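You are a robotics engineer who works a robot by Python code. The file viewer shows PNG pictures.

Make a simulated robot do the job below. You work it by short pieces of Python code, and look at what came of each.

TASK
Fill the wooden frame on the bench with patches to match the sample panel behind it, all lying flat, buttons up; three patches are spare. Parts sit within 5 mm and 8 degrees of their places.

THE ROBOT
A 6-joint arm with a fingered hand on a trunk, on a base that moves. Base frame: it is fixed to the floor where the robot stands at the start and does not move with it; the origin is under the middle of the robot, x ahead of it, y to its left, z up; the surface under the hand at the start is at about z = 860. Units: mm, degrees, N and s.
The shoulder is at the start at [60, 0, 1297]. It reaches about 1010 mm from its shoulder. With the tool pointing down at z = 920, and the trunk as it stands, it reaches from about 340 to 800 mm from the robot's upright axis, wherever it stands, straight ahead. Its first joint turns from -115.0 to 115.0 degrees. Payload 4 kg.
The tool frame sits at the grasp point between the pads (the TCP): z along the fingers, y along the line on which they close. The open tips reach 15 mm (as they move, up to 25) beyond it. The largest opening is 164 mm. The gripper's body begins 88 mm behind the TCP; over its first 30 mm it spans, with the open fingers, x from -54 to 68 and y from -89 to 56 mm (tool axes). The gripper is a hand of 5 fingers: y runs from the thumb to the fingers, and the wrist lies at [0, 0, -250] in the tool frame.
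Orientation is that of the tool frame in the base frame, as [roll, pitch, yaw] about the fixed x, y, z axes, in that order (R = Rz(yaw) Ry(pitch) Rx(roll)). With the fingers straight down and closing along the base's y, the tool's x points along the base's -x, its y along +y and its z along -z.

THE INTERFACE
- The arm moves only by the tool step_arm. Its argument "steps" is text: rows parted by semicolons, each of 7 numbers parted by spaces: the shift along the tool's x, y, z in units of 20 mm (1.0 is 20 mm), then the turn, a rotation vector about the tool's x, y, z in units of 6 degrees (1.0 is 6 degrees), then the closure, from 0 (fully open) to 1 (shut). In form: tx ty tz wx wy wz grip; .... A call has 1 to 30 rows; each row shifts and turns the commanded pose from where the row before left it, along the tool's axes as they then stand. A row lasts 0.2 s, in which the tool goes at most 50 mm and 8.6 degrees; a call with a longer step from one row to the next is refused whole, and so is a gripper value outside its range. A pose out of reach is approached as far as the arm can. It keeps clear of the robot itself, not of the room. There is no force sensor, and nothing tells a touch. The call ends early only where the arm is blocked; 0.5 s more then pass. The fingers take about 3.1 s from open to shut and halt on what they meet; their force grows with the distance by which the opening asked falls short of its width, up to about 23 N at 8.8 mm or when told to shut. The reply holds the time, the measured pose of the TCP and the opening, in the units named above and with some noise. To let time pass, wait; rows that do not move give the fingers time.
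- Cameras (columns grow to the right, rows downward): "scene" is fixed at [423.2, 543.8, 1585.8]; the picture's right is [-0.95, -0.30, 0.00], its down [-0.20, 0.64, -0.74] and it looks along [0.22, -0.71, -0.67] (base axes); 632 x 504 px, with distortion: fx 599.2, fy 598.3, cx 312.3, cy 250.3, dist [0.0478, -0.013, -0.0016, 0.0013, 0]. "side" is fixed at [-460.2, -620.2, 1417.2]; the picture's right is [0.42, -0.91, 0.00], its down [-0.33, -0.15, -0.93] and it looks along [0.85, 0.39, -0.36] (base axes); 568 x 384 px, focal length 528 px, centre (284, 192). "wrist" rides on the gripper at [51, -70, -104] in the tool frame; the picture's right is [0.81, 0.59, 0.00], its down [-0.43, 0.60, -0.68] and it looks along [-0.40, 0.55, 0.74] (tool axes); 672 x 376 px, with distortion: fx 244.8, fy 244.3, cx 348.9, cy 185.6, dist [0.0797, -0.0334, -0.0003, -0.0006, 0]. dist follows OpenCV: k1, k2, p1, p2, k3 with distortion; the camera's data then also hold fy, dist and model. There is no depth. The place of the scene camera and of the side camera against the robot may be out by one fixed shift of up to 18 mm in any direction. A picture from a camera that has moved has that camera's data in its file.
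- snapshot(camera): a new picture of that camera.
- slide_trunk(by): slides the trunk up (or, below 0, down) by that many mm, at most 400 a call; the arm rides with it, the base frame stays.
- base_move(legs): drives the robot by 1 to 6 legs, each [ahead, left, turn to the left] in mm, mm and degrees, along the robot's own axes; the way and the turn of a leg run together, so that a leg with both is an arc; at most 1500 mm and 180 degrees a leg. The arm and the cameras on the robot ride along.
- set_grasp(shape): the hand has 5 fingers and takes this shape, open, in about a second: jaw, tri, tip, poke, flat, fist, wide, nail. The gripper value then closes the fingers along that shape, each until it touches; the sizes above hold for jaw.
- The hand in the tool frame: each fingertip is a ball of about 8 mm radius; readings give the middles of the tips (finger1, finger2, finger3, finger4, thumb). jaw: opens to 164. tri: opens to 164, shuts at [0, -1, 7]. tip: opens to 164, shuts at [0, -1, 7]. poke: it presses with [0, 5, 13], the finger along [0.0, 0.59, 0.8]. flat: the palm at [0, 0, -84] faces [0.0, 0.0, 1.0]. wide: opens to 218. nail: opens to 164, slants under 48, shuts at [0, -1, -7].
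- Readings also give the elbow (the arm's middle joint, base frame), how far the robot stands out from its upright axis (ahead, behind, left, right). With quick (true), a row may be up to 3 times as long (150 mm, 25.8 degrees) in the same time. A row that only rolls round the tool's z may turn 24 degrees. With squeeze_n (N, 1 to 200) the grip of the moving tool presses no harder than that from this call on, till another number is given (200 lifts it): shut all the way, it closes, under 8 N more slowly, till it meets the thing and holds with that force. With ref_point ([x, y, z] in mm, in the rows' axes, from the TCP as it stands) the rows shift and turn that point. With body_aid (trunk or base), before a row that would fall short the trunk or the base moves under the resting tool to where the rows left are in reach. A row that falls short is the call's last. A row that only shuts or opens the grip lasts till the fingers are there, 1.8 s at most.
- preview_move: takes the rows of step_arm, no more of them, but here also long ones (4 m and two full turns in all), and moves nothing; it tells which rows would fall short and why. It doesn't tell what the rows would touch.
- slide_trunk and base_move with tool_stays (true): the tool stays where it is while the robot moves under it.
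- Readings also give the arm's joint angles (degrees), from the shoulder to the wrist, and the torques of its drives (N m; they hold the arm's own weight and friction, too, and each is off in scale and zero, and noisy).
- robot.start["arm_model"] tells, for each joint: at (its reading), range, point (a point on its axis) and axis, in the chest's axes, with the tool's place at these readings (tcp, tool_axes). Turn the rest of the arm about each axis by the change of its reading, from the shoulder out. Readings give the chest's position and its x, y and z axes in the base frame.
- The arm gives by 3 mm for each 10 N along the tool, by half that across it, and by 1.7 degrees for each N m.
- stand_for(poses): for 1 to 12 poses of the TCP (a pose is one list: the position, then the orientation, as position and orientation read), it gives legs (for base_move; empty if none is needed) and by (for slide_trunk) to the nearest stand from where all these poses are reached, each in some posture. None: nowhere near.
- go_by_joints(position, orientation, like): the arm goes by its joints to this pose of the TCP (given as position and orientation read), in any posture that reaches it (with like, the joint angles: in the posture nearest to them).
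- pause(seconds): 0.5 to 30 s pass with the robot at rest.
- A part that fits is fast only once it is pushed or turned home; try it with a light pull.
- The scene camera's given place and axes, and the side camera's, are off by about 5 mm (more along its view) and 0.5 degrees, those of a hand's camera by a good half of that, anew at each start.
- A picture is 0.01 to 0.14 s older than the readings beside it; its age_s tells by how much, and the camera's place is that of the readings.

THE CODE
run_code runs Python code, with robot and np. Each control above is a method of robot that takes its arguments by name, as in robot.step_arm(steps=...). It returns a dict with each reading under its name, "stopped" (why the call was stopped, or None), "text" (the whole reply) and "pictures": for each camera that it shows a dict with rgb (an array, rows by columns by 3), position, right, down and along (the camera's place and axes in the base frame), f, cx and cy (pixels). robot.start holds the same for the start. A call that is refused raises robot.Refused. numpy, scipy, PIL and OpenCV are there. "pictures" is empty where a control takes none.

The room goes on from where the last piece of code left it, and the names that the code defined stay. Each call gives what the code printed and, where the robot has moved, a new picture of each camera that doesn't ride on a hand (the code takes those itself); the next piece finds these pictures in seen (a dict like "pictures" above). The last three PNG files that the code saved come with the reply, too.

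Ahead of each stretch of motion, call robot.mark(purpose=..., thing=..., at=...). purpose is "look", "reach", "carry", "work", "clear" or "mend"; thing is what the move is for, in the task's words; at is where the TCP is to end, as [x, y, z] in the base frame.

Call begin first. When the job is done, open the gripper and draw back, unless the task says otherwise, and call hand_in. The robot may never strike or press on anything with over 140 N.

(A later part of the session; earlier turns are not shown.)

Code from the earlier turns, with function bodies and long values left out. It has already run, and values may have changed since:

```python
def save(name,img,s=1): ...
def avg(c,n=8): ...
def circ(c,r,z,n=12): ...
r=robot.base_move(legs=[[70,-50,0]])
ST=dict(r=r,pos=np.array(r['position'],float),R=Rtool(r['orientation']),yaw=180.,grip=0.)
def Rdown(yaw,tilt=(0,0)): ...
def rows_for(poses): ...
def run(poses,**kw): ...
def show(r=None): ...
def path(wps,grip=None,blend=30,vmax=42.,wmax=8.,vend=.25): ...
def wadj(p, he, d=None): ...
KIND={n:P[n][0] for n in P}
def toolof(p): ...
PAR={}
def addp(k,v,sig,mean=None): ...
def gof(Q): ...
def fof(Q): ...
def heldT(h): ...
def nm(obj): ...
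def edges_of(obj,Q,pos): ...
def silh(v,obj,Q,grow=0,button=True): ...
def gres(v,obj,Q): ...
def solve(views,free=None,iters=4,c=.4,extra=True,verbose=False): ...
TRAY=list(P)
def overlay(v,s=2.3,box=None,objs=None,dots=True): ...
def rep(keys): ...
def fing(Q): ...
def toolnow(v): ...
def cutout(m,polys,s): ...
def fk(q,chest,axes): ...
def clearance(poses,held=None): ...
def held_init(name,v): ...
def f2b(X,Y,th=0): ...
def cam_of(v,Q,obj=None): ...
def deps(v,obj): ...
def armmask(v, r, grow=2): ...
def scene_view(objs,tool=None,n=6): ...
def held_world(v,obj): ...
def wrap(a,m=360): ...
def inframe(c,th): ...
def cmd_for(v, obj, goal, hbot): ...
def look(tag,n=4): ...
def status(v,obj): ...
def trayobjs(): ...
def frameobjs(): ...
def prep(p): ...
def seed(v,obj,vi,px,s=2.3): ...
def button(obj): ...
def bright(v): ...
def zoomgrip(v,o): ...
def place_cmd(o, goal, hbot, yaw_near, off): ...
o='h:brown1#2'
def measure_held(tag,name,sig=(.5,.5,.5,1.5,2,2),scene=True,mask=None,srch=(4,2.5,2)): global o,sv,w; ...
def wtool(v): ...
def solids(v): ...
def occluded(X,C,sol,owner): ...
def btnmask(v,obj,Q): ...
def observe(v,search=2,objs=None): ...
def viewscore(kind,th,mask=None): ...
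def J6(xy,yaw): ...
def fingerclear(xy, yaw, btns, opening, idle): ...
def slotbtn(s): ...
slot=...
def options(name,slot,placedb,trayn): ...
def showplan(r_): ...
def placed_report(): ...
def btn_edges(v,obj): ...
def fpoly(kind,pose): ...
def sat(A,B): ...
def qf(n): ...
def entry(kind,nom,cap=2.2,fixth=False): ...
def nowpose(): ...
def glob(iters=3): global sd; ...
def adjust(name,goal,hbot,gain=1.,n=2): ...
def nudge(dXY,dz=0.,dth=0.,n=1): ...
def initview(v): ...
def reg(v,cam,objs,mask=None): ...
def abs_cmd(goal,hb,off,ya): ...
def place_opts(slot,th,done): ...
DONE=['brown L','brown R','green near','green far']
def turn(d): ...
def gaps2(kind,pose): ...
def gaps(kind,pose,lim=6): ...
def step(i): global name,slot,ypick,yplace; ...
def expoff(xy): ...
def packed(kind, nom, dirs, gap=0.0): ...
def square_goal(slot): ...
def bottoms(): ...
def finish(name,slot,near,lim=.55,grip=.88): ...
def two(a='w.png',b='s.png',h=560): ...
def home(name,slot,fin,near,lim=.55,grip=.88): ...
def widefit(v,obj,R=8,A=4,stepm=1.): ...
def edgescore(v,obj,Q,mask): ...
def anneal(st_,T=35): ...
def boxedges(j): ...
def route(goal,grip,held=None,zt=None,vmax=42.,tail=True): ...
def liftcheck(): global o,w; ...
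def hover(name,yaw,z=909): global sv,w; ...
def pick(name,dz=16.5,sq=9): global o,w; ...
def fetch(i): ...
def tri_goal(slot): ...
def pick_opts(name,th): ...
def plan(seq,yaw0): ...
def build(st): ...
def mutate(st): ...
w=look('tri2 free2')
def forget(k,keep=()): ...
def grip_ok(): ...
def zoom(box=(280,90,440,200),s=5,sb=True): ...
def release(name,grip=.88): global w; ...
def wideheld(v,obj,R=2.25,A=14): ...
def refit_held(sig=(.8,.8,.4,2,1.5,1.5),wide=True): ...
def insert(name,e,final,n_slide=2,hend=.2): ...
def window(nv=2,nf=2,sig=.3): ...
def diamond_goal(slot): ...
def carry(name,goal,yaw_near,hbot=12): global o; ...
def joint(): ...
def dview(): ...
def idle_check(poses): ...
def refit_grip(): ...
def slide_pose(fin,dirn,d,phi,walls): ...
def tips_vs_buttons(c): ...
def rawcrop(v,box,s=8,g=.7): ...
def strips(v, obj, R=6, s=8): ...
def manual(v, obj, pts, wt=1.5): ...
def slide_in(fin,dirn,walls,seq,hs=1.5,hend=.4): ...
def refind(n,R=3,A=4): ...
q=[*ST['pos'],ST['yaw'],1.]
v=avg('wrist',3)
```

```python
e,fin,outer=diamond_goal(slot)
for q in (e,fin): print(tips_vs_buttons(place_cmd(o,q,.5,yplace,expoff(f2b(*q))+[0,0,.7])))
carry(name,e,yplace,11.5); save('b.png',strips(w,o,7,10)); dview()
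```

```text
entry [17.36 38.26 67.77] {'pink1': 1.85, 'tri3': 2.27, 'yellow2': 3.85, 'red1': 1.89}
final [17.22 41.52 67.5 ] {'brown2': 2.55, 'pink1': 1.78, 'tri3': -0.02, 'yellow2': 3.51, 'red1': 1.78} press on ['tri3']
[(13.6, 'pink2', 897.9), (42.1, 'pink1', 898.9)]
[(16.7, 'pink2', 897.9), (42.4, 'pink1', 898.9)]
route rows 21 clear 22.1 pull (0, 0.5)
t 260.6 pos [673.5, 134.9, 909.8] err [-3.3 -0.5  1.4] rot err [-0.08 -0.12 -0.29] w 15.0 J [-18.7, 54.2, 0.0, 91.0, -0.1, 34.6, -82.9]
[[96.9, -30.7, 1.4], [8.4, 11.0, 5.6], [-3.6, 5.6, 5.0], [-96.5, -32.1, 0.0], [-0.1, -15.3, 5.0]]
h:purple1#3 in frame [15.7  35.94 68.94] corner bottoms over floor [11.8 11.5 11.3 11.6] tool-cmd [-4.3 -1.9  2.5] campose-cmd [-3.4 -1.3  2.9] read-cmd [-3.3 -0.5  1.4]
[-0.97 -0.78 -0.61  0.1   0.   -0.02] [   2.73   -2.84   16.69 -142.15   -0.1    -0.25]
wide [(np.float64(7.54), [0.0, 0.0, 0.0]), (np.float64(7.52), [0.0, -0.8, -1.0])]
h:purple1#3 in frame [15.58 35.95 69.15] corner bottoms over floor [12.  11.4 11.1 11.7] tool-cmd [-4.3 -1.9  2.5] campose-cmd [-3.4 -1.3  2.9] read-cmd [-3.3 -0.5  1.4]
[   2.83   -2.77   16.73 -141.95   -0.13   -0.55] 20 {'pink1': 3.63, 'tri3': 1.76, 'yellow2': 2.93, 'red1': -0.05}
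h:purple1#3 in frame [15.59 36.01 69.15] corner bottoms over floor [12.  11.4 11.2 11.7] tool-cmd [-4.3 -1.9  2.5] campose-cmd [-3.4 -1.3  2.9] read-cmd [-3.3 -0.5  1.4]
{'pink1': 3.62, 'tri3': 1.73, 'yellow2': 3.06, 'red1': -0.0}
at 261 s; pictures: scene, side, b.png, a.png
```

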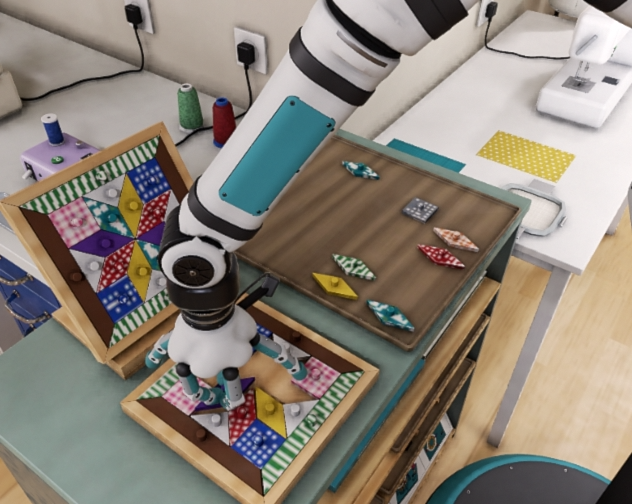

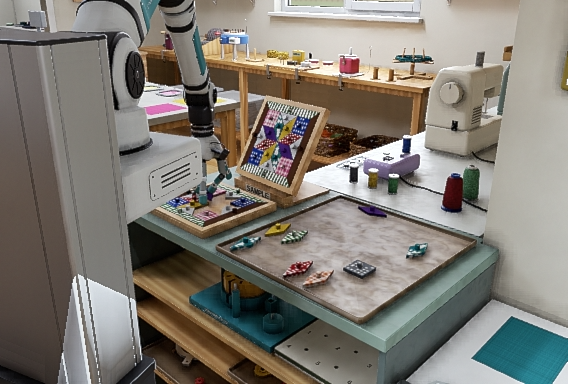

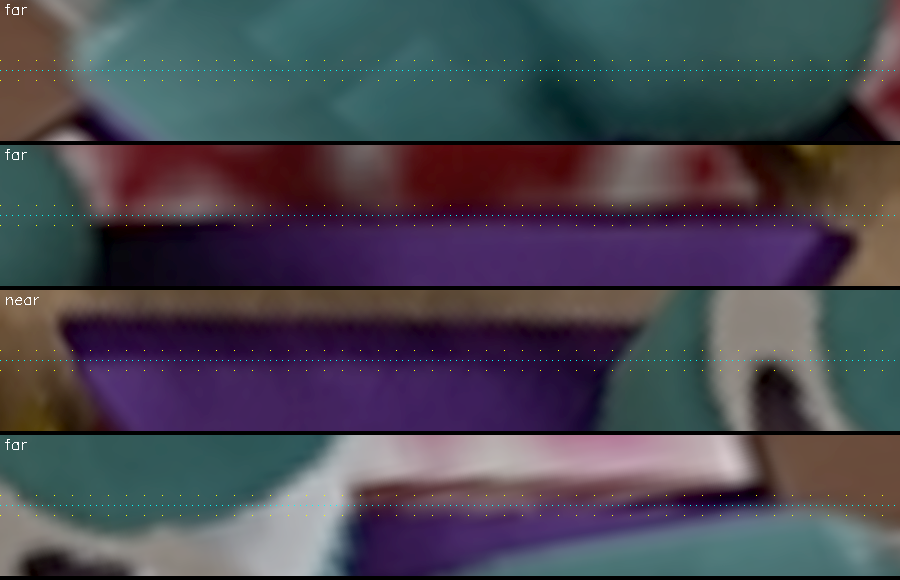

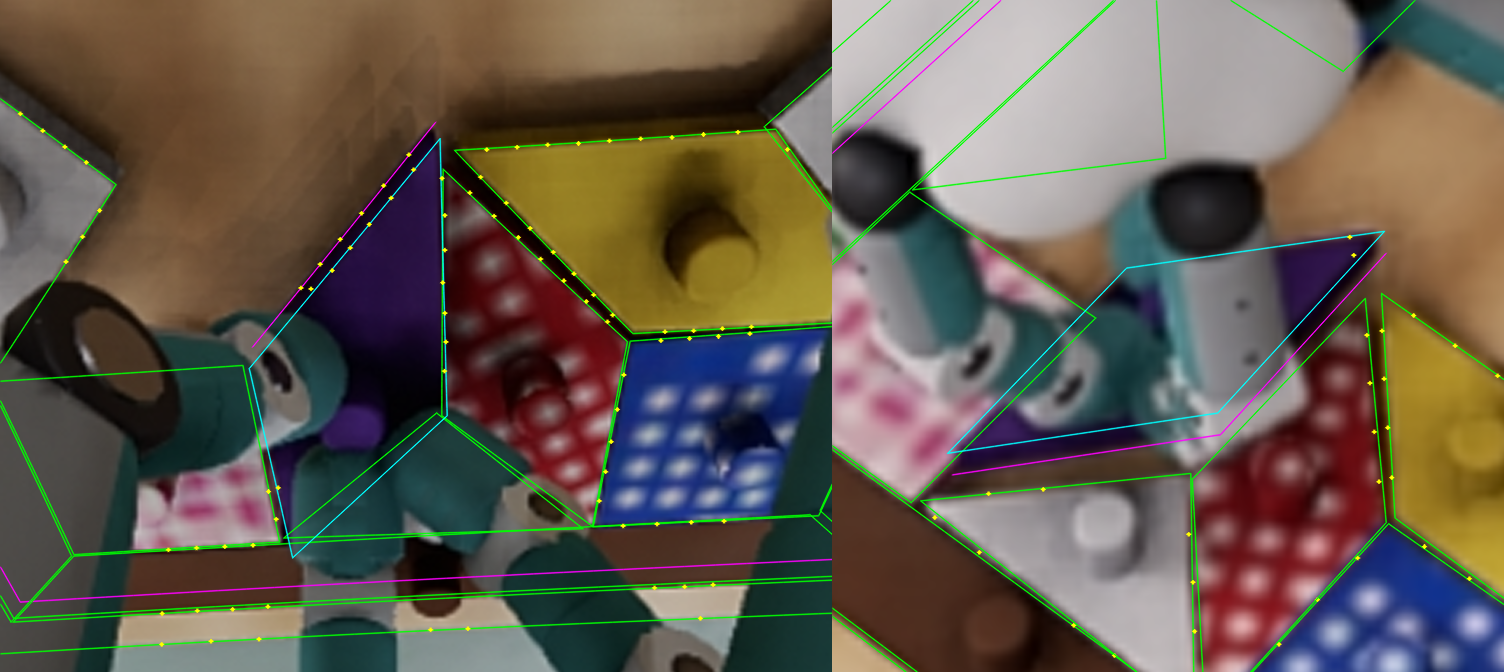

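```python
fin=np.array([18.8,43.2,67.3]); print(gaps('D',fin,4))
e=np.array([17.8,38.0,67.8]); print(gaps('D',e,4))
insert(name,e,fin,n_slide=3,hend=.3); save('b.png',strips(w,o,7,10)); dview()
```

```text
{'brown2': 0.92, 'pink1': 0.04, 'tri3': 0.03, 'red1': 3.29}
{'pink1': 1.42, 'tri3': 2.75, 'red1': 2.37}
t 262.7 pos [679.6, 140.4, 897.7] err [-2.7 -0.6  0.6] rot err [-0.31  0.05  0.16] w 15.0 J [-19.1, 56.6, 0.0, 88.3, -0.2, 35.1, -81.0]
[0.45, -22.72, 0.03, -6.4, -0.05, -0.17, 0.11] 15.0
h:purple1#4 in frame [19.53 43.36 67.29] corner bottoms over floor [-0.  -0.2 -0.3 -0.1] tool-cmd [-3.3 -2.1  2. ] campose-cmd [-2.4 -1.3  1.8] read-cmd [-2.7 -0.6  0.6]
[-0.79 -0.93  0.21  0.01  0.02  0.04] [   3.02   -2.56   16.72 -142.24   -0.07   -0.21]
{'brown2': 0.77, 'pink1': -0.69, 'tri3': 0.44, 'yellow2': 5.78, 'red1': 4.0}
at 263 s; pictures: scene, side, b.png, a.png
```

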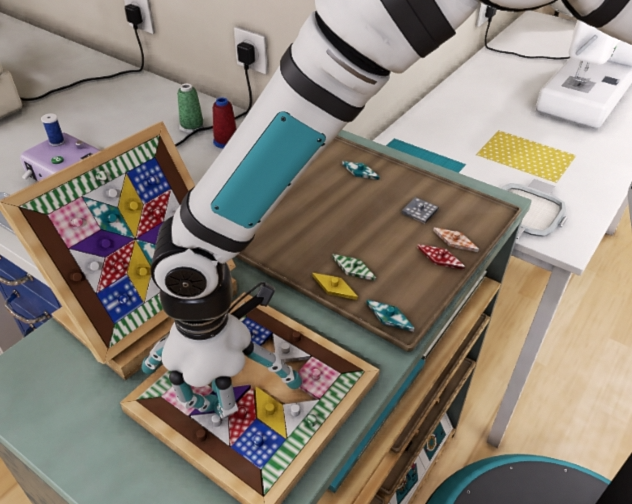

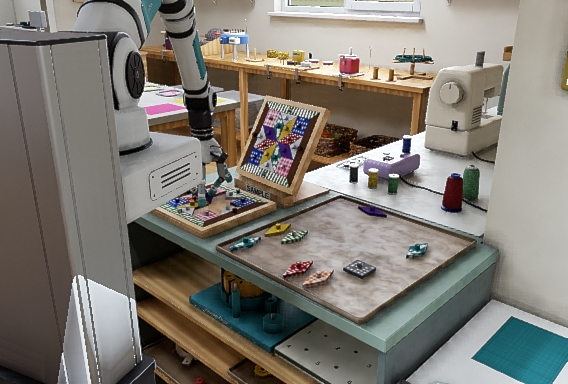

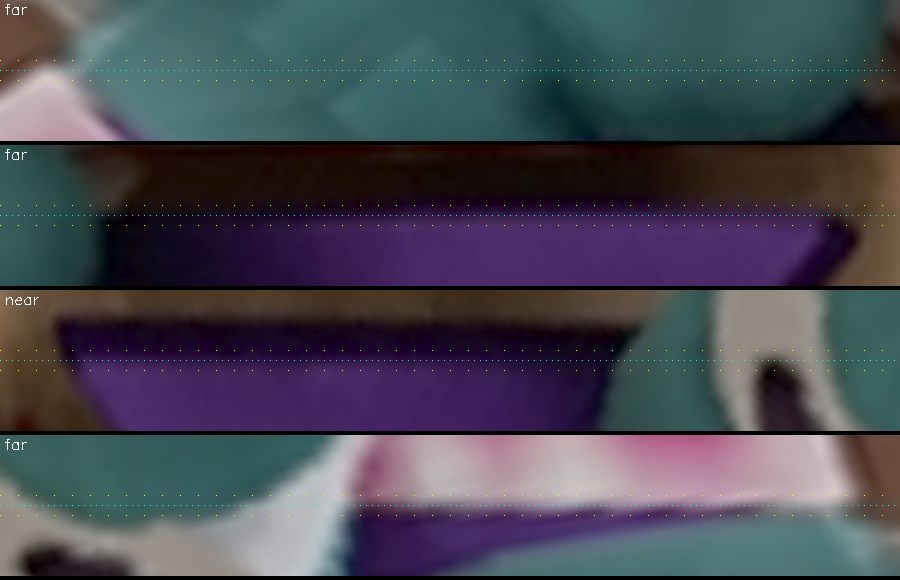

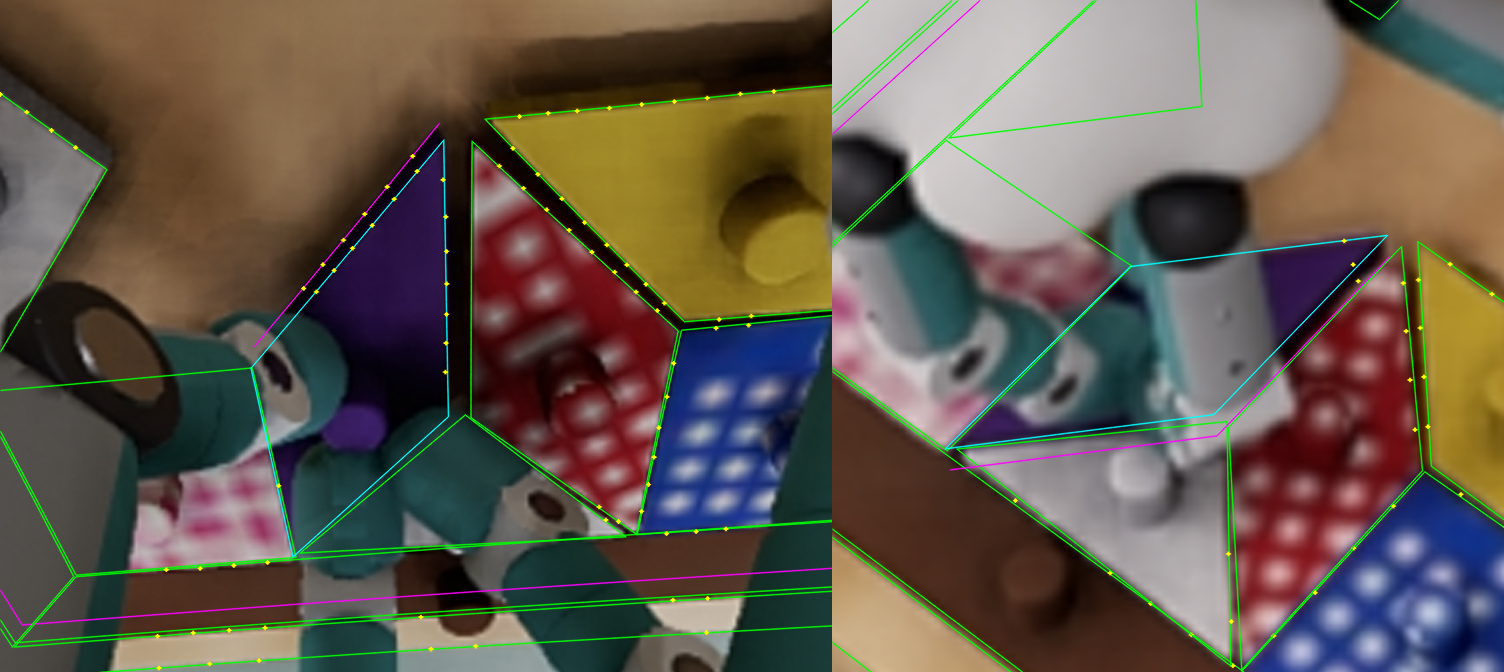

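```python
release(name); DONE.append(slot); window(); print(gaps('D',qf(name)))
ok=fetch(6); print(ok)
if name not in TRAY: refit_grip(); save('a.png',overlay(w,5,(260,40,460,240))); save('b.png',strips(w,o,7,10))
```

```text
open 17.5 [15.9  9.3 17.1] [0.51, -22.69, 0.01, -5.66, 0.01, -0.05, 0.06]
purple1 lies at [19.57 43.36 67.42]
{'brown2': 0.73, 'pink1': -0.64, 'tri3': 0.38, 'yellow2': 5.93, 'red1': 4.15, 'purple1': -34.81}
teal1 teal 22 241.2 268.2
route rows 11 clear 15.1 pull (0, 0.5)
t 266.8 pos [493.6, -88.5, 909.8] err [-1.1 -0.7  3.2] rot err [-0.14 -0.04 -0.1 ] w 29.1 J [6.3, 38.3, 0.0, 130.9, 0.2, 10.7, -157.5]
wide [8.6 0.  0.  0. ] [ 8.4 -1.   0.   0. ]
patch moved by fit [ 0.12 -0.03  0.2 ] n 23 tool-cmd [-2.1 -2.2  2.4]
last placed purple1 [19.53 43.42 67.5 ]
width 14.0
t 270.3 pos [492.5, -85.7, 890.1] err [-1.8 -0.5  3.3] rot err [-0.14 -0.04 -0.1 ] w 12.1 J [5.8, 41.7, 0.0, 129.8, 0.2, 8.4, -156.9]
[0.36, -15.97, -0.34, -1.36, 0.05, 0.08, 0.11] [[103.2, -33.7, -2.0], [7.1, 10.1, 6.9], [-8.8, 12.9, 3.4], [-99.3, -33.1, -0.1], [0.2, -11.0, 7.1]]
tool-cmd [-2.5 -1.6  3. ] held [ 0.38 -0.91 17.15 95.35  0.    0.  ]
held fit [ 0.21  0.5  17.08 97.22  0.03 -0.01]
check the grip [0.20517193 0.49731252] [11.82160145 15.32709295 11.49731368]
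False
held refit [-0.02  0.88 17.1  96.91  0.05 -0.01]
at 270 s; pictures: scene, side, g.png, a.png, b.png
```

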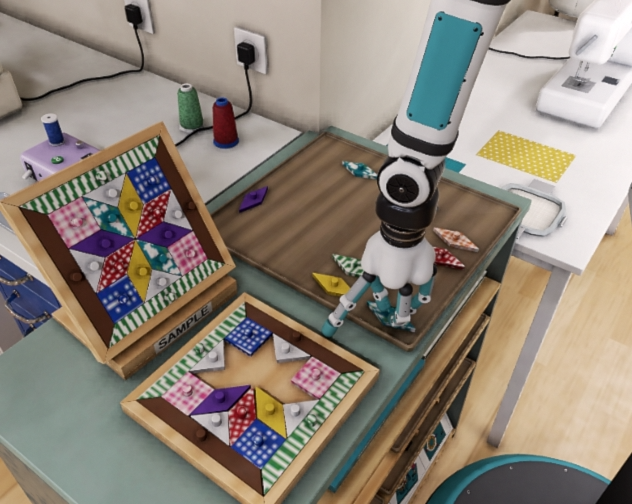

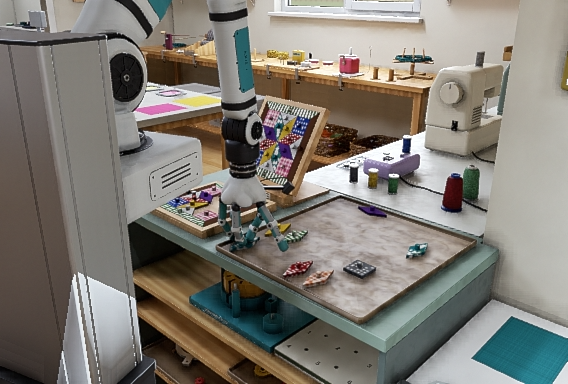

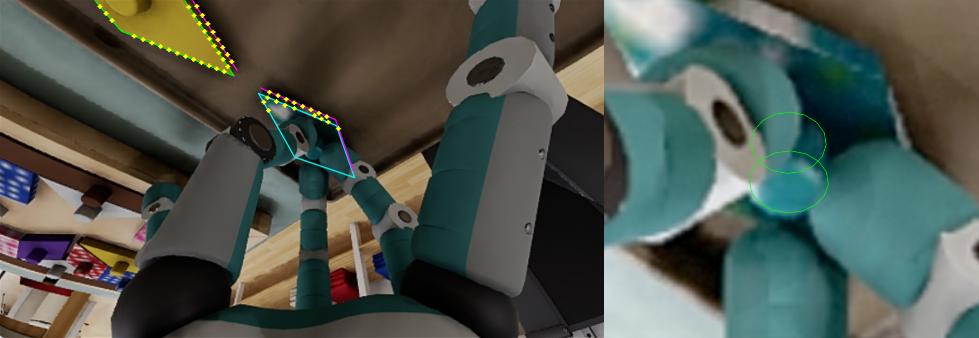

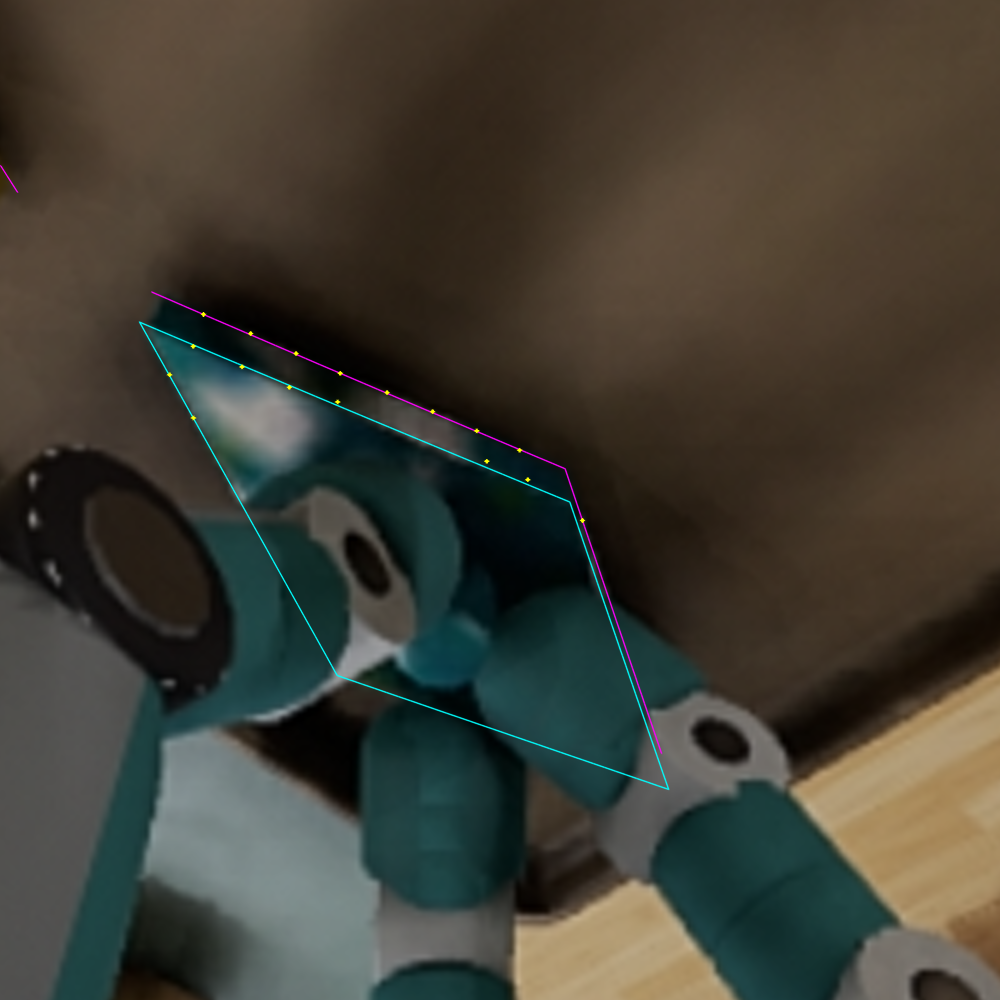

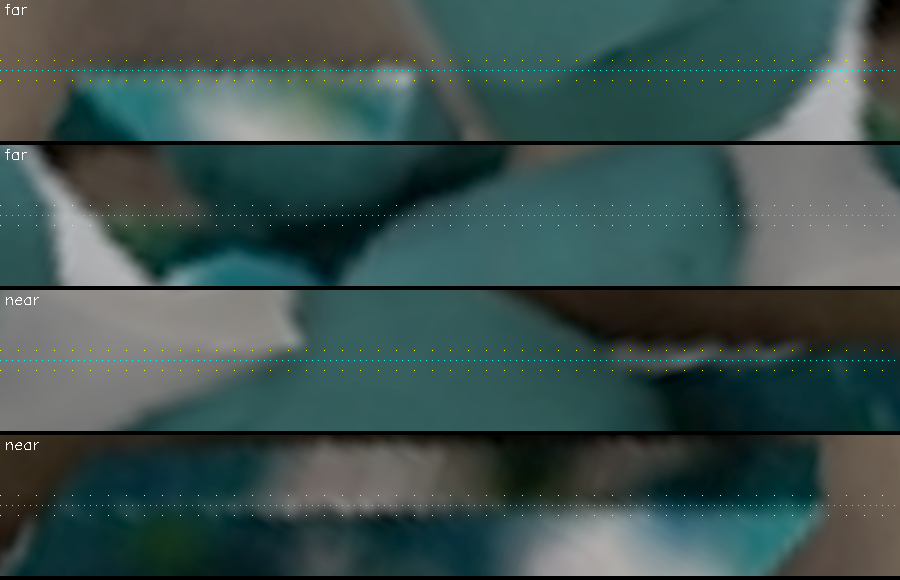

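```python
e,fin,outer=diamond_goal(slot)
for yp in (yplace,yplace-180):
  for d,phi in ((29,-8),(22,-4.5),(14,0),(7,0),(3,0),(0,0)):
    q=slide_pose(fin,45,d,phi,['purple1','tri2']); c=place_cmd(o,q,1.5,yp,expoff(f2b(*q))+[0,0,.7])
    print(d,phi,np.round(q,1),gaps('D',q,5),np.round(c,1),tips_vs_buttons(c))
for n in ('purple1','tri2','pink1','blue1','tri1','pink2','tri4','yellow2'): print(n,np.round(fpoly(KIND[n],qf(n)),1).tolist())
```

```text
entry [43.12 17.61 22.62] {'green2': 1.49, 'pink1': 1.11, 'tri2': 0.1, 'red1': 3.53, 'purple1': 0.11}
final [44.16 18.73 22.5 ] {'green2': 0.41, 'pink1': -0.02, 'tri2': 0.06, 'purple1': 0.07} press on ['pink1']
29 -8 [22.4 -0.5 14.5] {'tri2': -3.75, 'yellow2': -1.9, 'red1': -0.77, 'purple1': -3.69} [667.9  93.9 898.8 258.4] [(25.4, 'blue1', 903.1), (29.3, 'brown2', 901.2)]
22 -4.5 [28.   3.7 18. ] {'tri2': -2.33, 'yellow2': -0.2, 'red1': 0.75, 'purple1': -2.35} [674.6  96.1 898.8 261.9] [(23.6, 'blue1', 903.1), (29.6, 'brown2', 901.2)]
14 0 [34.3  8.8 22.5] {'tri2': 0.09, 'yellow2': 2.67, 'red1': 3.38, 'purple1': 0.07} [682.2  98.9 898.8 266.4] [(27.0, 'blue1', 903.1), (29.5, 'brown2', 901.2)]
7 0 [39.2 13.8 22.5] {'pink1': 4.93, 'tri2': 0.08, 'yellow2': 2.67, 'red1': 3.38, 'purple1': 0.07} [688.5 102.  898.8 266.4] [(29.3, 'blue1', 903.1), (35.9, 'brown2', 901.2)]
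3 0 [42.  16.6 22.5] {'green2': 2.53, 'pink1': 2.1, 'tri2': 0.07, 'yellow2': 2.72, 'red1': 3.38, 'purple1': 0.07} [692.1 103.7 898.8 266.4] [(31.0, 'blue1', 903.1), (39.6, 'brown2', 901.2)]
0 0 [44.2 18.7 22.5] {'green2': 0.41, 'pink1': -0.02, 'tri2': 0.06, 'red1': 4.24, 'purple1': 0.07} [694.8 105.  898.8 266.4] [(32.5, 'blue1', 903.1), (42.4, 'brown2', 901.2)]
29 -8 [22.4 -0.5 14.5] {'tri2': -3.75, 'yellow2': -1.9, 'red1': -0.77, 'purple1': -3.69} [666.2  94.3 898.8  78.4] [(15.0, 'brown2', 903.1), (0.7, 'brown1', 901.2)]
22 -4.5 [28.   3.7 18. ] {'tri2': -2.33, 'yellow2': -0.2, 'red1': 0.75, 'purple1': -2.35} [672.9  96.4 898.8  81.9] [(15.2, 'brown2', 903.1), (3.6, 'brown1', 901.2)]
14 0 [34.3  8.8 22.5] {'tri2': 0.09, 'yellow2': 2.67, 'red1': 3.38, 'purple1': 0.07} [680.4  99.1 898.8  86.4] [(16.2, 'brown2', 903.1), (15.6, 'brown1', 901.2)]
7 0 [39.2 13.8 22.5] {'pink1': 4.93, 'tri2': 0.08, 'yellow2': 2.67, 'red1': 3.38, 'purple1': 0.07} [686.7 102.1 898.8  86.4] [(12.5, 'brown2', 903.1), (20.8, 'brown1', 901.2)]
3 0 [42.  16.6 22.5] {'green2': 2.53, 'pink1': 2.1, 'tri2': 0.07, 'yellow2': 2.72, 'red1': 3.38, 'purple1': 0.07} [690.3 103.8 898.8  86.4] [(11.1, 'brown2', 903.1), (23.8, 'blue1', 901.2)]
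0 0 [44.2 18.7 22.5] {'green2': 0.41, 'pink1': -0.02, 'tri2': 0.06, 'red1': 4.24, 'purple1': 0.07} [693.  105.1 898.8  86.4] [(10.4, 'brown2', 903.1), (20.9, 'blue1', 901.2)]
purple1 [[36.9, 85.4], [2.1, 50.6], [2.1, 1.4], [36.9, 36.2]]
tri2 [[85.8, 35.7], [50.9, 0.6], [85.9, -34.3]]
pink1 [[86.1, 36.3], [85.9, 85.8], [36.4, 85.6], [36.7, 36.1]]
blue1 [[86.1, -36.9], [36.6, -36.9], [36.6, -86.3], [86.0, -86.4]]
tri1 [[35.5, -85.7], [0.4, -50.8], [-34.5, -85.9]]
pink2 [[-36.0, -36.4], [-85.5, -36.6], [-85.3, -86.1], [-35.8, -85.8]]
tri4 [[-86.0, -35.0], [-51.1, 0.1], [-86.3, 35.0]]
yellow2 [[-3.7, -0.8], [-37.5, 35.1], [-86.7, 36.6], [-52.9, 0.7]]
at 270 s; pictures: none, as the robot has not moved
```

```python
for d,phi in ((32,10),(30,9),(27,7.5),(22,4.5),(18,2),(14,0),(0,0)):
    q=slide_pose(fin,45,d,phi,['purple1','tri2']); c=place_cmd(o,q,1.5,yplace,expoff(f2b(*q))+[0,0,.7])
    print(d,phi,np.round(q,1),gaps('D',q,7),np.round(c,1),tips_vs_buttons(c),clearance([c],('D',PAR[o])))
print(ST['r']['joint angles'] if 'joint angles' in ST['r'] else ST['r'].keys()); print([ (j['range']) for j in robot.start['arm_model']['joints']] if 'joints' in robot.start['arm_model'] else robot.start['arm_model'])
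```

```text
32 10 [23.3 -5.7 32.5] {'tri2': 1.59, 'purple1': 1.58} [667.1  89.  898.8 276.4] [(31.3, 'blue1', 903.1), (1.6, 'brown2', 901.2)] (29.6, 'box', 2, 'sphere', 12, array([667.,  89., 899., 276.]))
30 9 [24.4 -4.  31.5] {'tri2': 1.31, 'purple1': 1.25} [668.7  90.2 898.8 275.4] [(30.9, 'blue1', 903.1), (3.4, 'brown2', 901.2)] (30.0, 'box', 2, 'sphere', 12, array([669.,  90., 899., 275.]))
27 7.5 [26.2 -1.5 30. ] {'tri2': 0.9, 'yellow2': 6.78, 'purple1': 0.87} [671.2  91.9 898.8 273.9] [(30.4, 'blue1', 903.1), (7.1, 'brown2', 901.2)] (30.6, 'box', 2, 'sphere', 12, array([671.,  92., 899., 274.]))
22 4.5 [29.2  2.6 27. ] {'tri2': 0.41, 'yellow2': 5.42, 'red1': 5.89, 'purple1': 0.35} [675.3  94.8 898.8 270.9] [(29.0, 'blue1', 903.1), (15.5, 'brown2', 901.2)] (32.3, 'box', 2, 'sphere', 12, array([675.,  95., 899., 271.]))
18 2 [31.6  5.8 24.5] {'tri2': 0.2, 'yellow2': 4.0, 'red1': 4.6, 'purple1': 0.13} [678.7  96.9 898.8 268.4] [(27.8, 'blue1', 903.1), (22.8, 'brown2', 901.2)] (33.9, 'box', 2, 'sphere', 12, array([679.,  97., 899., 268.]))
14 0 [34.3  8.8 22.5] {'tri2': 0.09, 'yellow2': 2.67, 'red1': 3.38, 'purple1': 0.07} [682.2  98.9 898.8 266.4] [(27.0, 'blue1', 903.1), (29.5, 'brown2', 901.2)] (34.7, 'box', 2, 'sphere', 12, array([682.,  99., 899., 266.]))
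0 0 [44.2 18.7 22.5] {'green2': 0.41, 'pink1': -0.02, 'tri2': 0.06, 'yellow2': 5.72, 'red1': 4.24, 'purple1': 0.07} [694.8 105.  898.8 266.4] [(32.5, 'blue1', 903.1), (42.4, 'brown2', 901.2)] (25.8, 'box', 2, 'sphere', 12, array([695., 105., 899., 266.]))
[5.8, 41.7, 0.0, 129.8, 0.2, 8.4, -156.9]
{'at': [33.7, 15.96, 0.0, 114.58, -0.01, 49.47, -123.7], 'range': [[-112.0, 112.0], [-18.0, 155.0], [0.0, 0.0], [2.0, 147.0], [-164.0, 164.0], [-81.0, 81.0], [-172.0, 172.0]], 'point': [[58.8, 0.1, -99.6], [58.7, 0.1, 0.4], [82.8, -16.1, 102.2], [170.3, -74.5, 328.9], [273.2, -143.1, 274.6], [447.2, -259.1, 96.1], [447.2, -259.1, 26.1]], 'axis': [[0.001, 0.0, -1.0], [0.5549, 0.8319, 0.0005], [0.0, 0.0, 0.0], [0.5549, 0.8319, 0.0005], [0.6329, -0.4217, -0.6493], [0.5548, 0.832, 0.0004], [0.0008, 0.0, -1.0]], 'slides': [False, False, False, False, False, False, False], 'tcp': [447.4, -259.1, -153.9], 'tool_axes': [[-1.0, 0.0, -0.0008], [0.0, 1.0, 0.0], [0.0008, 0.0, -1.0]]}
at 270 s; pictures: none, as the robot has not moved
```

```python
def j7(c): 
    return -(c[3]-np.degrees(np.arctan2(c[1]+50,c[0]-130)))+90
for d,phi in ((40,7),(40,6),(36,7),(36,6),(33,7),(33,6),(30,7),(30,5),(26,4),(22,2.5)):
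    q=slide_pose(fin,45,d,phi,['purple1','tri2']); c=place_cmd(o,q,1.5,yplace,expoff(f2b(*q))+[0,0,.7])
    print(d,phi,np.round(q,1),gaps('D',q,9),round(j7(c),1),tips_vs_buttons(c))
```

```text
40 7 [ 17.5 -11.2  29.5] {'tri2': 1.64, 'yellow2': 5.74, 'red1': 6.08, 'purple1': 1.62} -169.0 [(29.5, 'blue1', 903.1), (1.8, 'brown2', 901.2)]
40 6 [ 17.3 -11.   28.5] {'tri2': 1.42, 'yellow2': 5.35, 'red1': 5.74, 'purple1': 1.41} -168.0 [(29.3, 'blue1', 903.1), (2.5, 'brown2', 901.2)]
36 7 [20.2 -8.2 29.5] {'tri2': 1.36, 'yellow2': 6.03, 'red1': 6.36, 'purple1': 1.42} -168.9 [(29.3, 'blue1', 903.1), (2.8, 'brown2', 901.2)]
36 6 [20.  -8.  28.5] {'tri2': 1.2, 'yellow2': 5.57, 'red1': 5.96, 'purple1': 1.21} -167.9 [(28.9, 'blue1', 903.1), (3.8, 'brown2', 901.2)]
33 7 [22.2 -5.9 29.5] {'tri2': 1.19, 'yellow2': 6.2, 'red1': 6.53, 'purple1': 1.22} -168.9 [(29.3, 'blue1', 903.1), (4.1, 'brown2', 901.2)]
33 6 [22.  -5.7 28.5] {'tri2': 1.09, 'yellow2': 5.69, 'red1': 6.08, 'purple1': 1.01} -167.8 [(28.7, 'blue1', 903.1), (5.3, 'brown2', 901.2)]
30 7 [24.1 -3.7 29.5] {'tri2': 1.02, 'yellow2': 6.36, 'red1': 6.7, 'purple1': 1.02} -168.8 [(29.5, 'blue1', 903.1), (5.8, 'brown2', 901.2)]
30 5 [23.9 -3.4 27.5] {'tri2': 0.72, 'yellow2': 5.43, 'red1': 5.87, 'purple1': 0.8} -166.7 [(28.4, 'blue1', 903.1), (8.6, 'brown2', 901.2)]
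26 4 [26.4 -0.3 26.5] {'tri2': 0.48, 'yellow2': 5.03, 'red1': 5.53, 'purple1': 0.51} -165.6 [(28.0, 'blue1', 903.1), (13.0, 'brown2', 901.2)]
22 2.5 [29.   2.8 25. ] {'tri2': 0.26, 'yellow2': 4.27, 'red1': 4.85, 'purple1': 0.27} -164.0 [(27.5, 'blue1', 903.1), (18.6, 'brown2', 901.2)]
at 270 s; pictures: none, as the robot has not moved
```

```python
e=slide_pose(fin,45,36,7,['purple1','tri2'])
carry(name,e,yplace+5,11.5); save('b.png',strips(w,o,7,10)); dview()
print(tips_vs_buttons(cmd_for(w,o,e,1.5)))
```

```text
route rows 11 clear 42.4 pull (0, 0.5)
t 273.4 pos [661.1, 86.6, 911.3] err [-2.2 -1.   2.5] rot err [-0.   0.  -0.3] w 12.0 J [-14.3, 51.5, 0.0, 96.8, 0.3, 31.6, -169.1]
[[97.6, -30.5, 0.7], [7.0, 9.4, 6.1], [-8.9, 13.3, 5.0], [-96.9, -31.2, 1.6], [0.1, -12.8, 5.6]]
h:teal1#2 in frame [20.06 -9.54 29.8 ] corner bottoms over floor [11.5 11.5 11.5 11.4] tool-cmd [-2.8 -2.   2.3] campose-cmd [-3.4 -0.9  2.8] read-cmd [-2.2 -1.   2.5]
[ 0.51 -1.29 -0.49  0.08 -0.08 -0.02] [-0.16  0.94 17.12 97.34  0.05 -0.09]
wide [(np.float64(7.32), [0.0, 0.0, 0.0]), (np.float64(7.32), [-0.8, 0.0, -1.0])]
h:teal1#2 in frame [20.02 -9.51 29.8 ] corner bottoms over floor [11.4 11.5 11.5 11.4] tool-cmd [-2.8 -2.   2.3] campose-cmd [-3.4 -0.9  2.8] read-cmd [-2.2 -1.   2.5]
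[-0.21  0.98 17.15 97.34 -0.04 -0.11] 16 {'tri2': 0.83, 'purple1': 2.19}
h:teal1#2 in frame [20.06 -9.54 29.82] corner bottoms over floor [11.5 11.6 11.7 11.5] tool-cmd [-2.7 -2.   2.4] campose-cmd [-3.4 -0.9  2.8] read-cmd [-2.2 -1.   2.5]
{'tri2': 0.91, 'purple1': 2.25}
[(21.6, 'blue1', 900.4), (1.5, 'brown2', 899.5)]
at 273 s; pictures: scene, side, b.png, a.png
```

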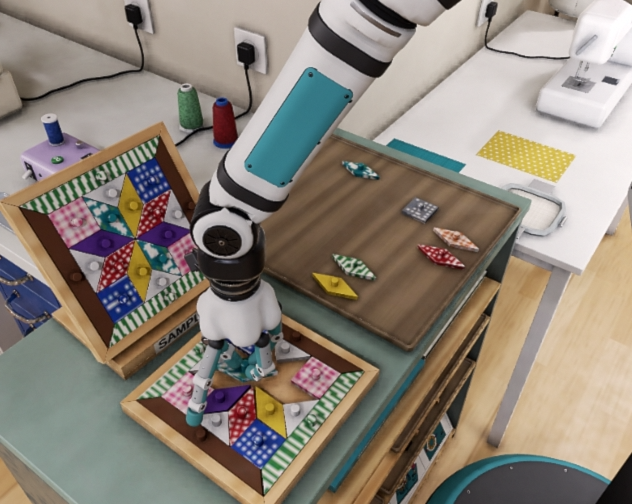

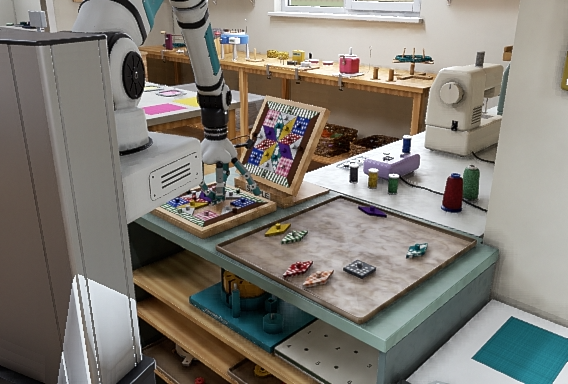

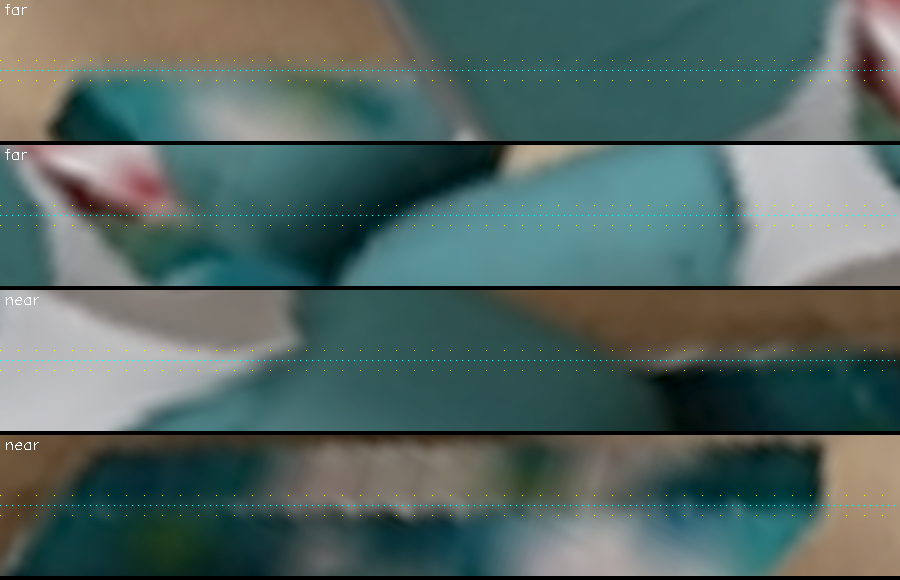

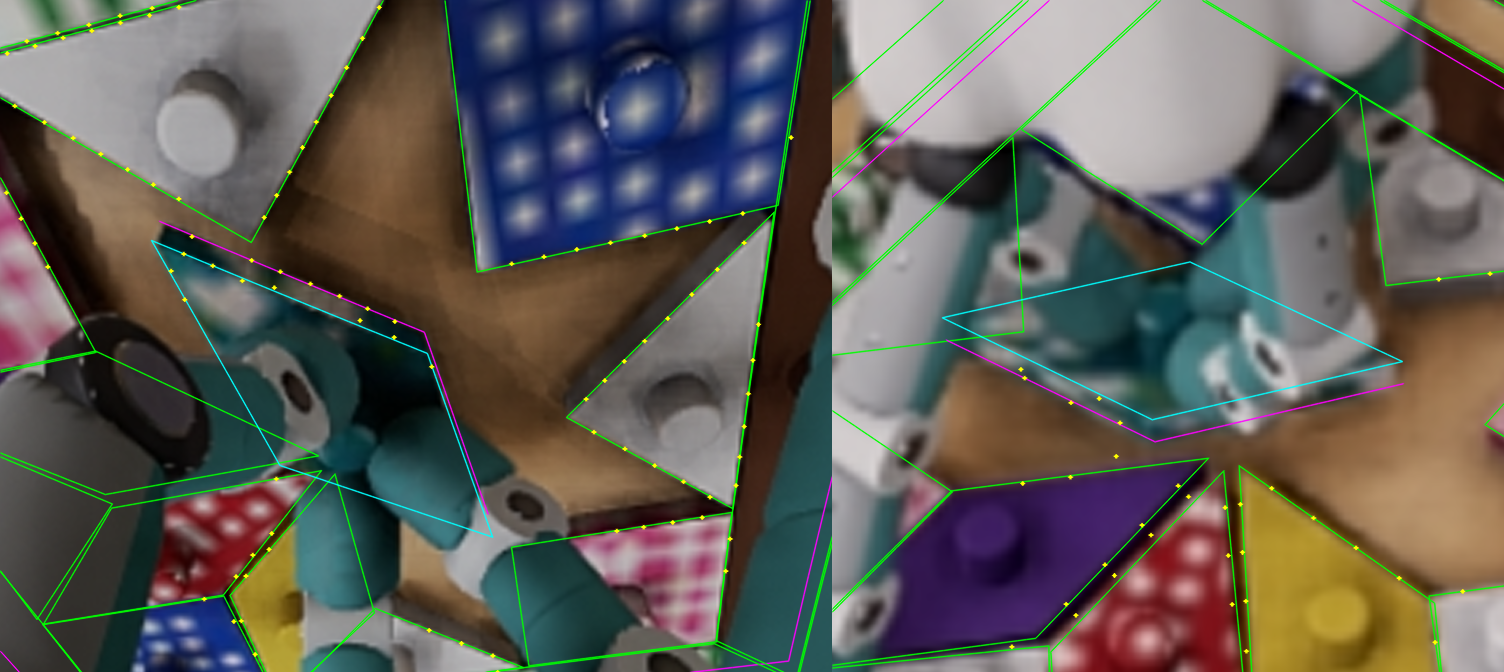

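```python
def spath(fin,dirn,walls,seq,bias=0.):
    n=np.array([-np.sin(np.radians(dirn)),np.cos(np.radians(dirn)),0]); b=np.broadcast_to(bias,(len(seq),))
    return [slide_pose(fin,dirn,d,phi,walls)+bb*n for (d,phi),bb in zip(seq,b)]
def go(seq_,tag='in'):
    run([[*cmd_for(w,o,g,h_),1.] for g,h_ in seq_]); show(); print(ST['r']['joint torques'],ST['r']['fingertips'])
    keep=PAR[o].copy(); PAR[o]=keep*[1,1,1,1,.4,.4]; op=o
    measure_held(name+' '+tag,name,sig=(.6,.6,.5,1.5,1,1),srch=(3,2,2)); PAR[op]=keep
    print(gaps(KIND[name],nowpose()))
P=spath(fin,45,['purple1','tri2'],[(36,7),(33,6.4),(30,5.6)],[.3,.3,.3])
go([(P[0],h_) for h_ in (10.3,7.5,4.8)]+[(P[1],2.6),(P[2],2.)]); print('aim',np.round(P[2],2)); save('b.png',strips(w,o,7,10)); dview()
```

```text
t 274.7 pos [667.6, 90.7, 900.9] err [-1.2 -1.5  1.6] rot err [-0.01  0.3   0.22] w 11.6 J [-14.6, 53.4, 0.0, 94.8, 0.1, 31.8, -167.3]
[0.36, -22.11, -0.34, -5.34, 0.01, -0.09, 0.11] [[97.6, -30.5, 0.7], [7.0, 9.4, 6.1], [-8.9, 13.3, 5.0], [-96.9, -31.2, 1.6], [0.1, -12.8, 5.6]]
h:teal1#3 in frame [23.98 -3.83 28.43] corner bottoms over floor [1.4 1.5 1.6 1.4] tool-cmd [-2.6 -2.6  1.9] campose-cmd [-1.3 -1.   2.4] read-cmd [-1.2 -1.5  1.6]
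[-1.35 -1.65 -0.49 -0.02  0.01 -0.04] [-0.2   1.02 17.19 97.37 -0.02 -0.11]
{'tri2': 0.81, 'purple1': 1.11}
aim [23.72 -3.26 28.1 ]
at 275 s; pictures: scene, side, b.png, a.png
```

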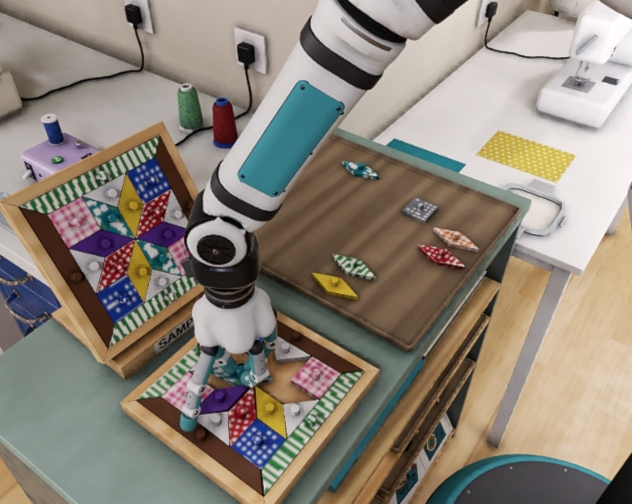

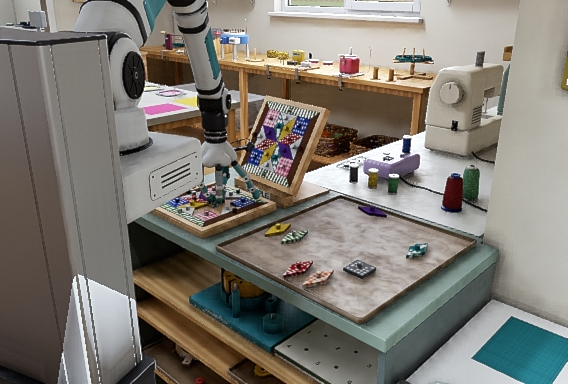

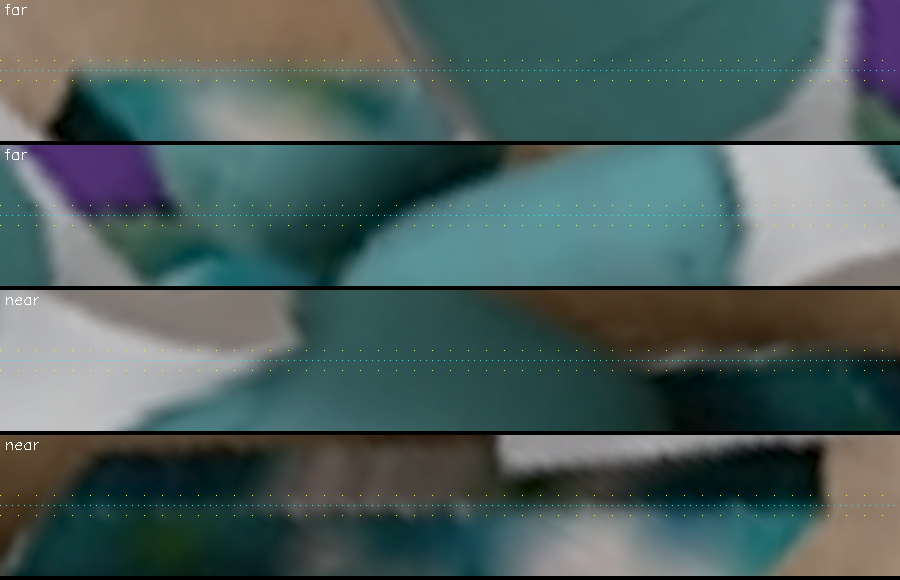

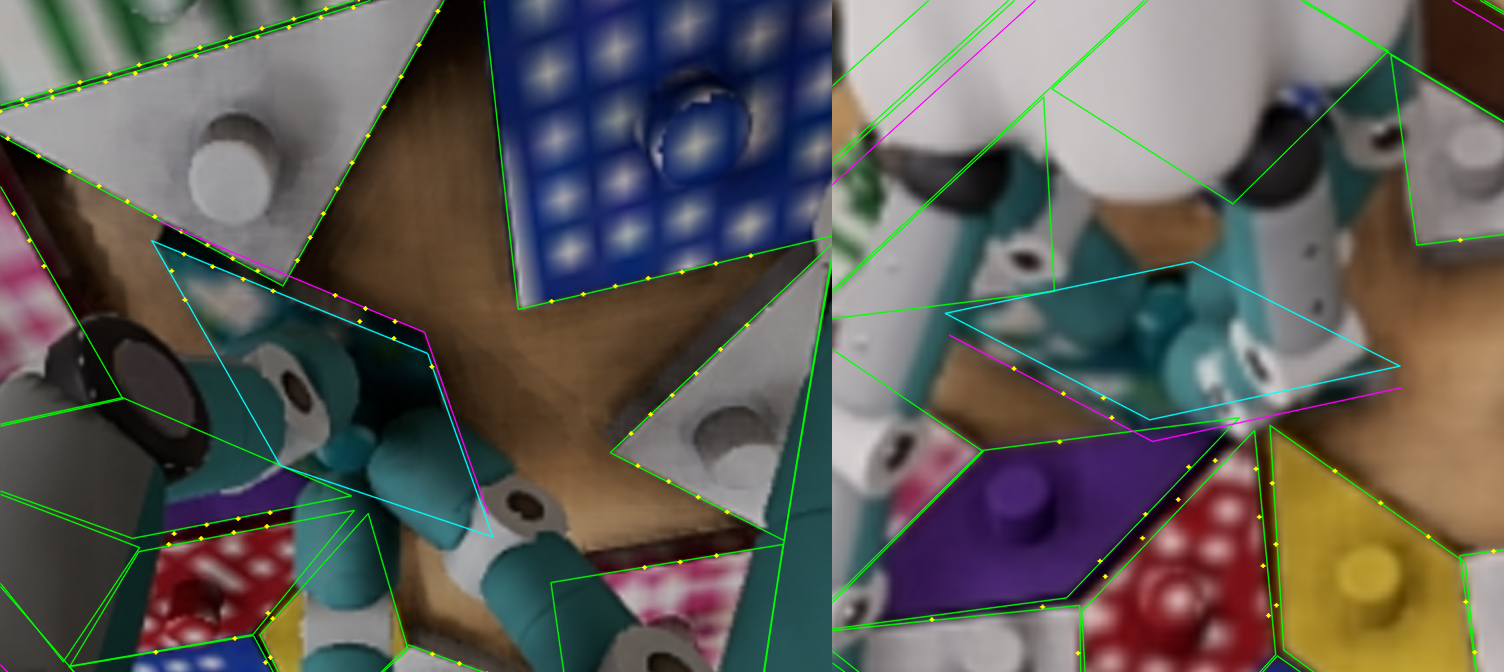

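```python
P=spath(fin,45,['purple1','tri2'],[(26,4),(22,2.5),(17,.8),(12,0),(7,0),(3,0),(.8,0),(0.1,0)],[.5,.6,.7,.7,.7,.7,.7,.7])
go([(q,1.6) for q in P[:-1]]+[(P[-1],.7)]); print('aim',np.round(P[-1],2)); save('b.png',strips(w,o,7,10)); dview()
```

```text
t 276.8 pos [692.7, 106.0, 902.2] err [-2.2 -1.3  3.7] rot err [-0.1   0.01  0.35] w 11.1 J [-15.4, 56.3, 0.0, 88.3, -0.1, 35.2, -160.5]
[0.45, -22.6, -0.01, -5.95, 0.0, 0.02, 0.07] [[98.2, -31.5, 0.5], [7.0, 9.4, 6.1], [-8.9, 13.3, 5.0], [-96.9, -31.2, 1.6], [0.1, -12.0, 7.7]]
h:teal1#4 in frame [43.58 18.73 22.3 ] corner bottoms over floor [1.7 1.7 1.7 1.7] tool-cmd [-3.  -2.7  3. ] campose-cmd [-3.1 -1.2  3.4] read-cmd [-2.2 -1.3  3.7]
[ 0.12 -1.48 -0.36 -0.07 -0.01 -0.01] [-0.09  0.94 17.24 97.08 -0.09 -0.09]
{'green2': 0.88, 'pink1': 0.17, 'tri2': 0.53, 'yellow2': 5.36, 'red1': 3.6, 'purple1': -0.49}
aim [43.66 19.08 22.5 ]
at 277 s; pictures: scene, side, b.png, a.png
```

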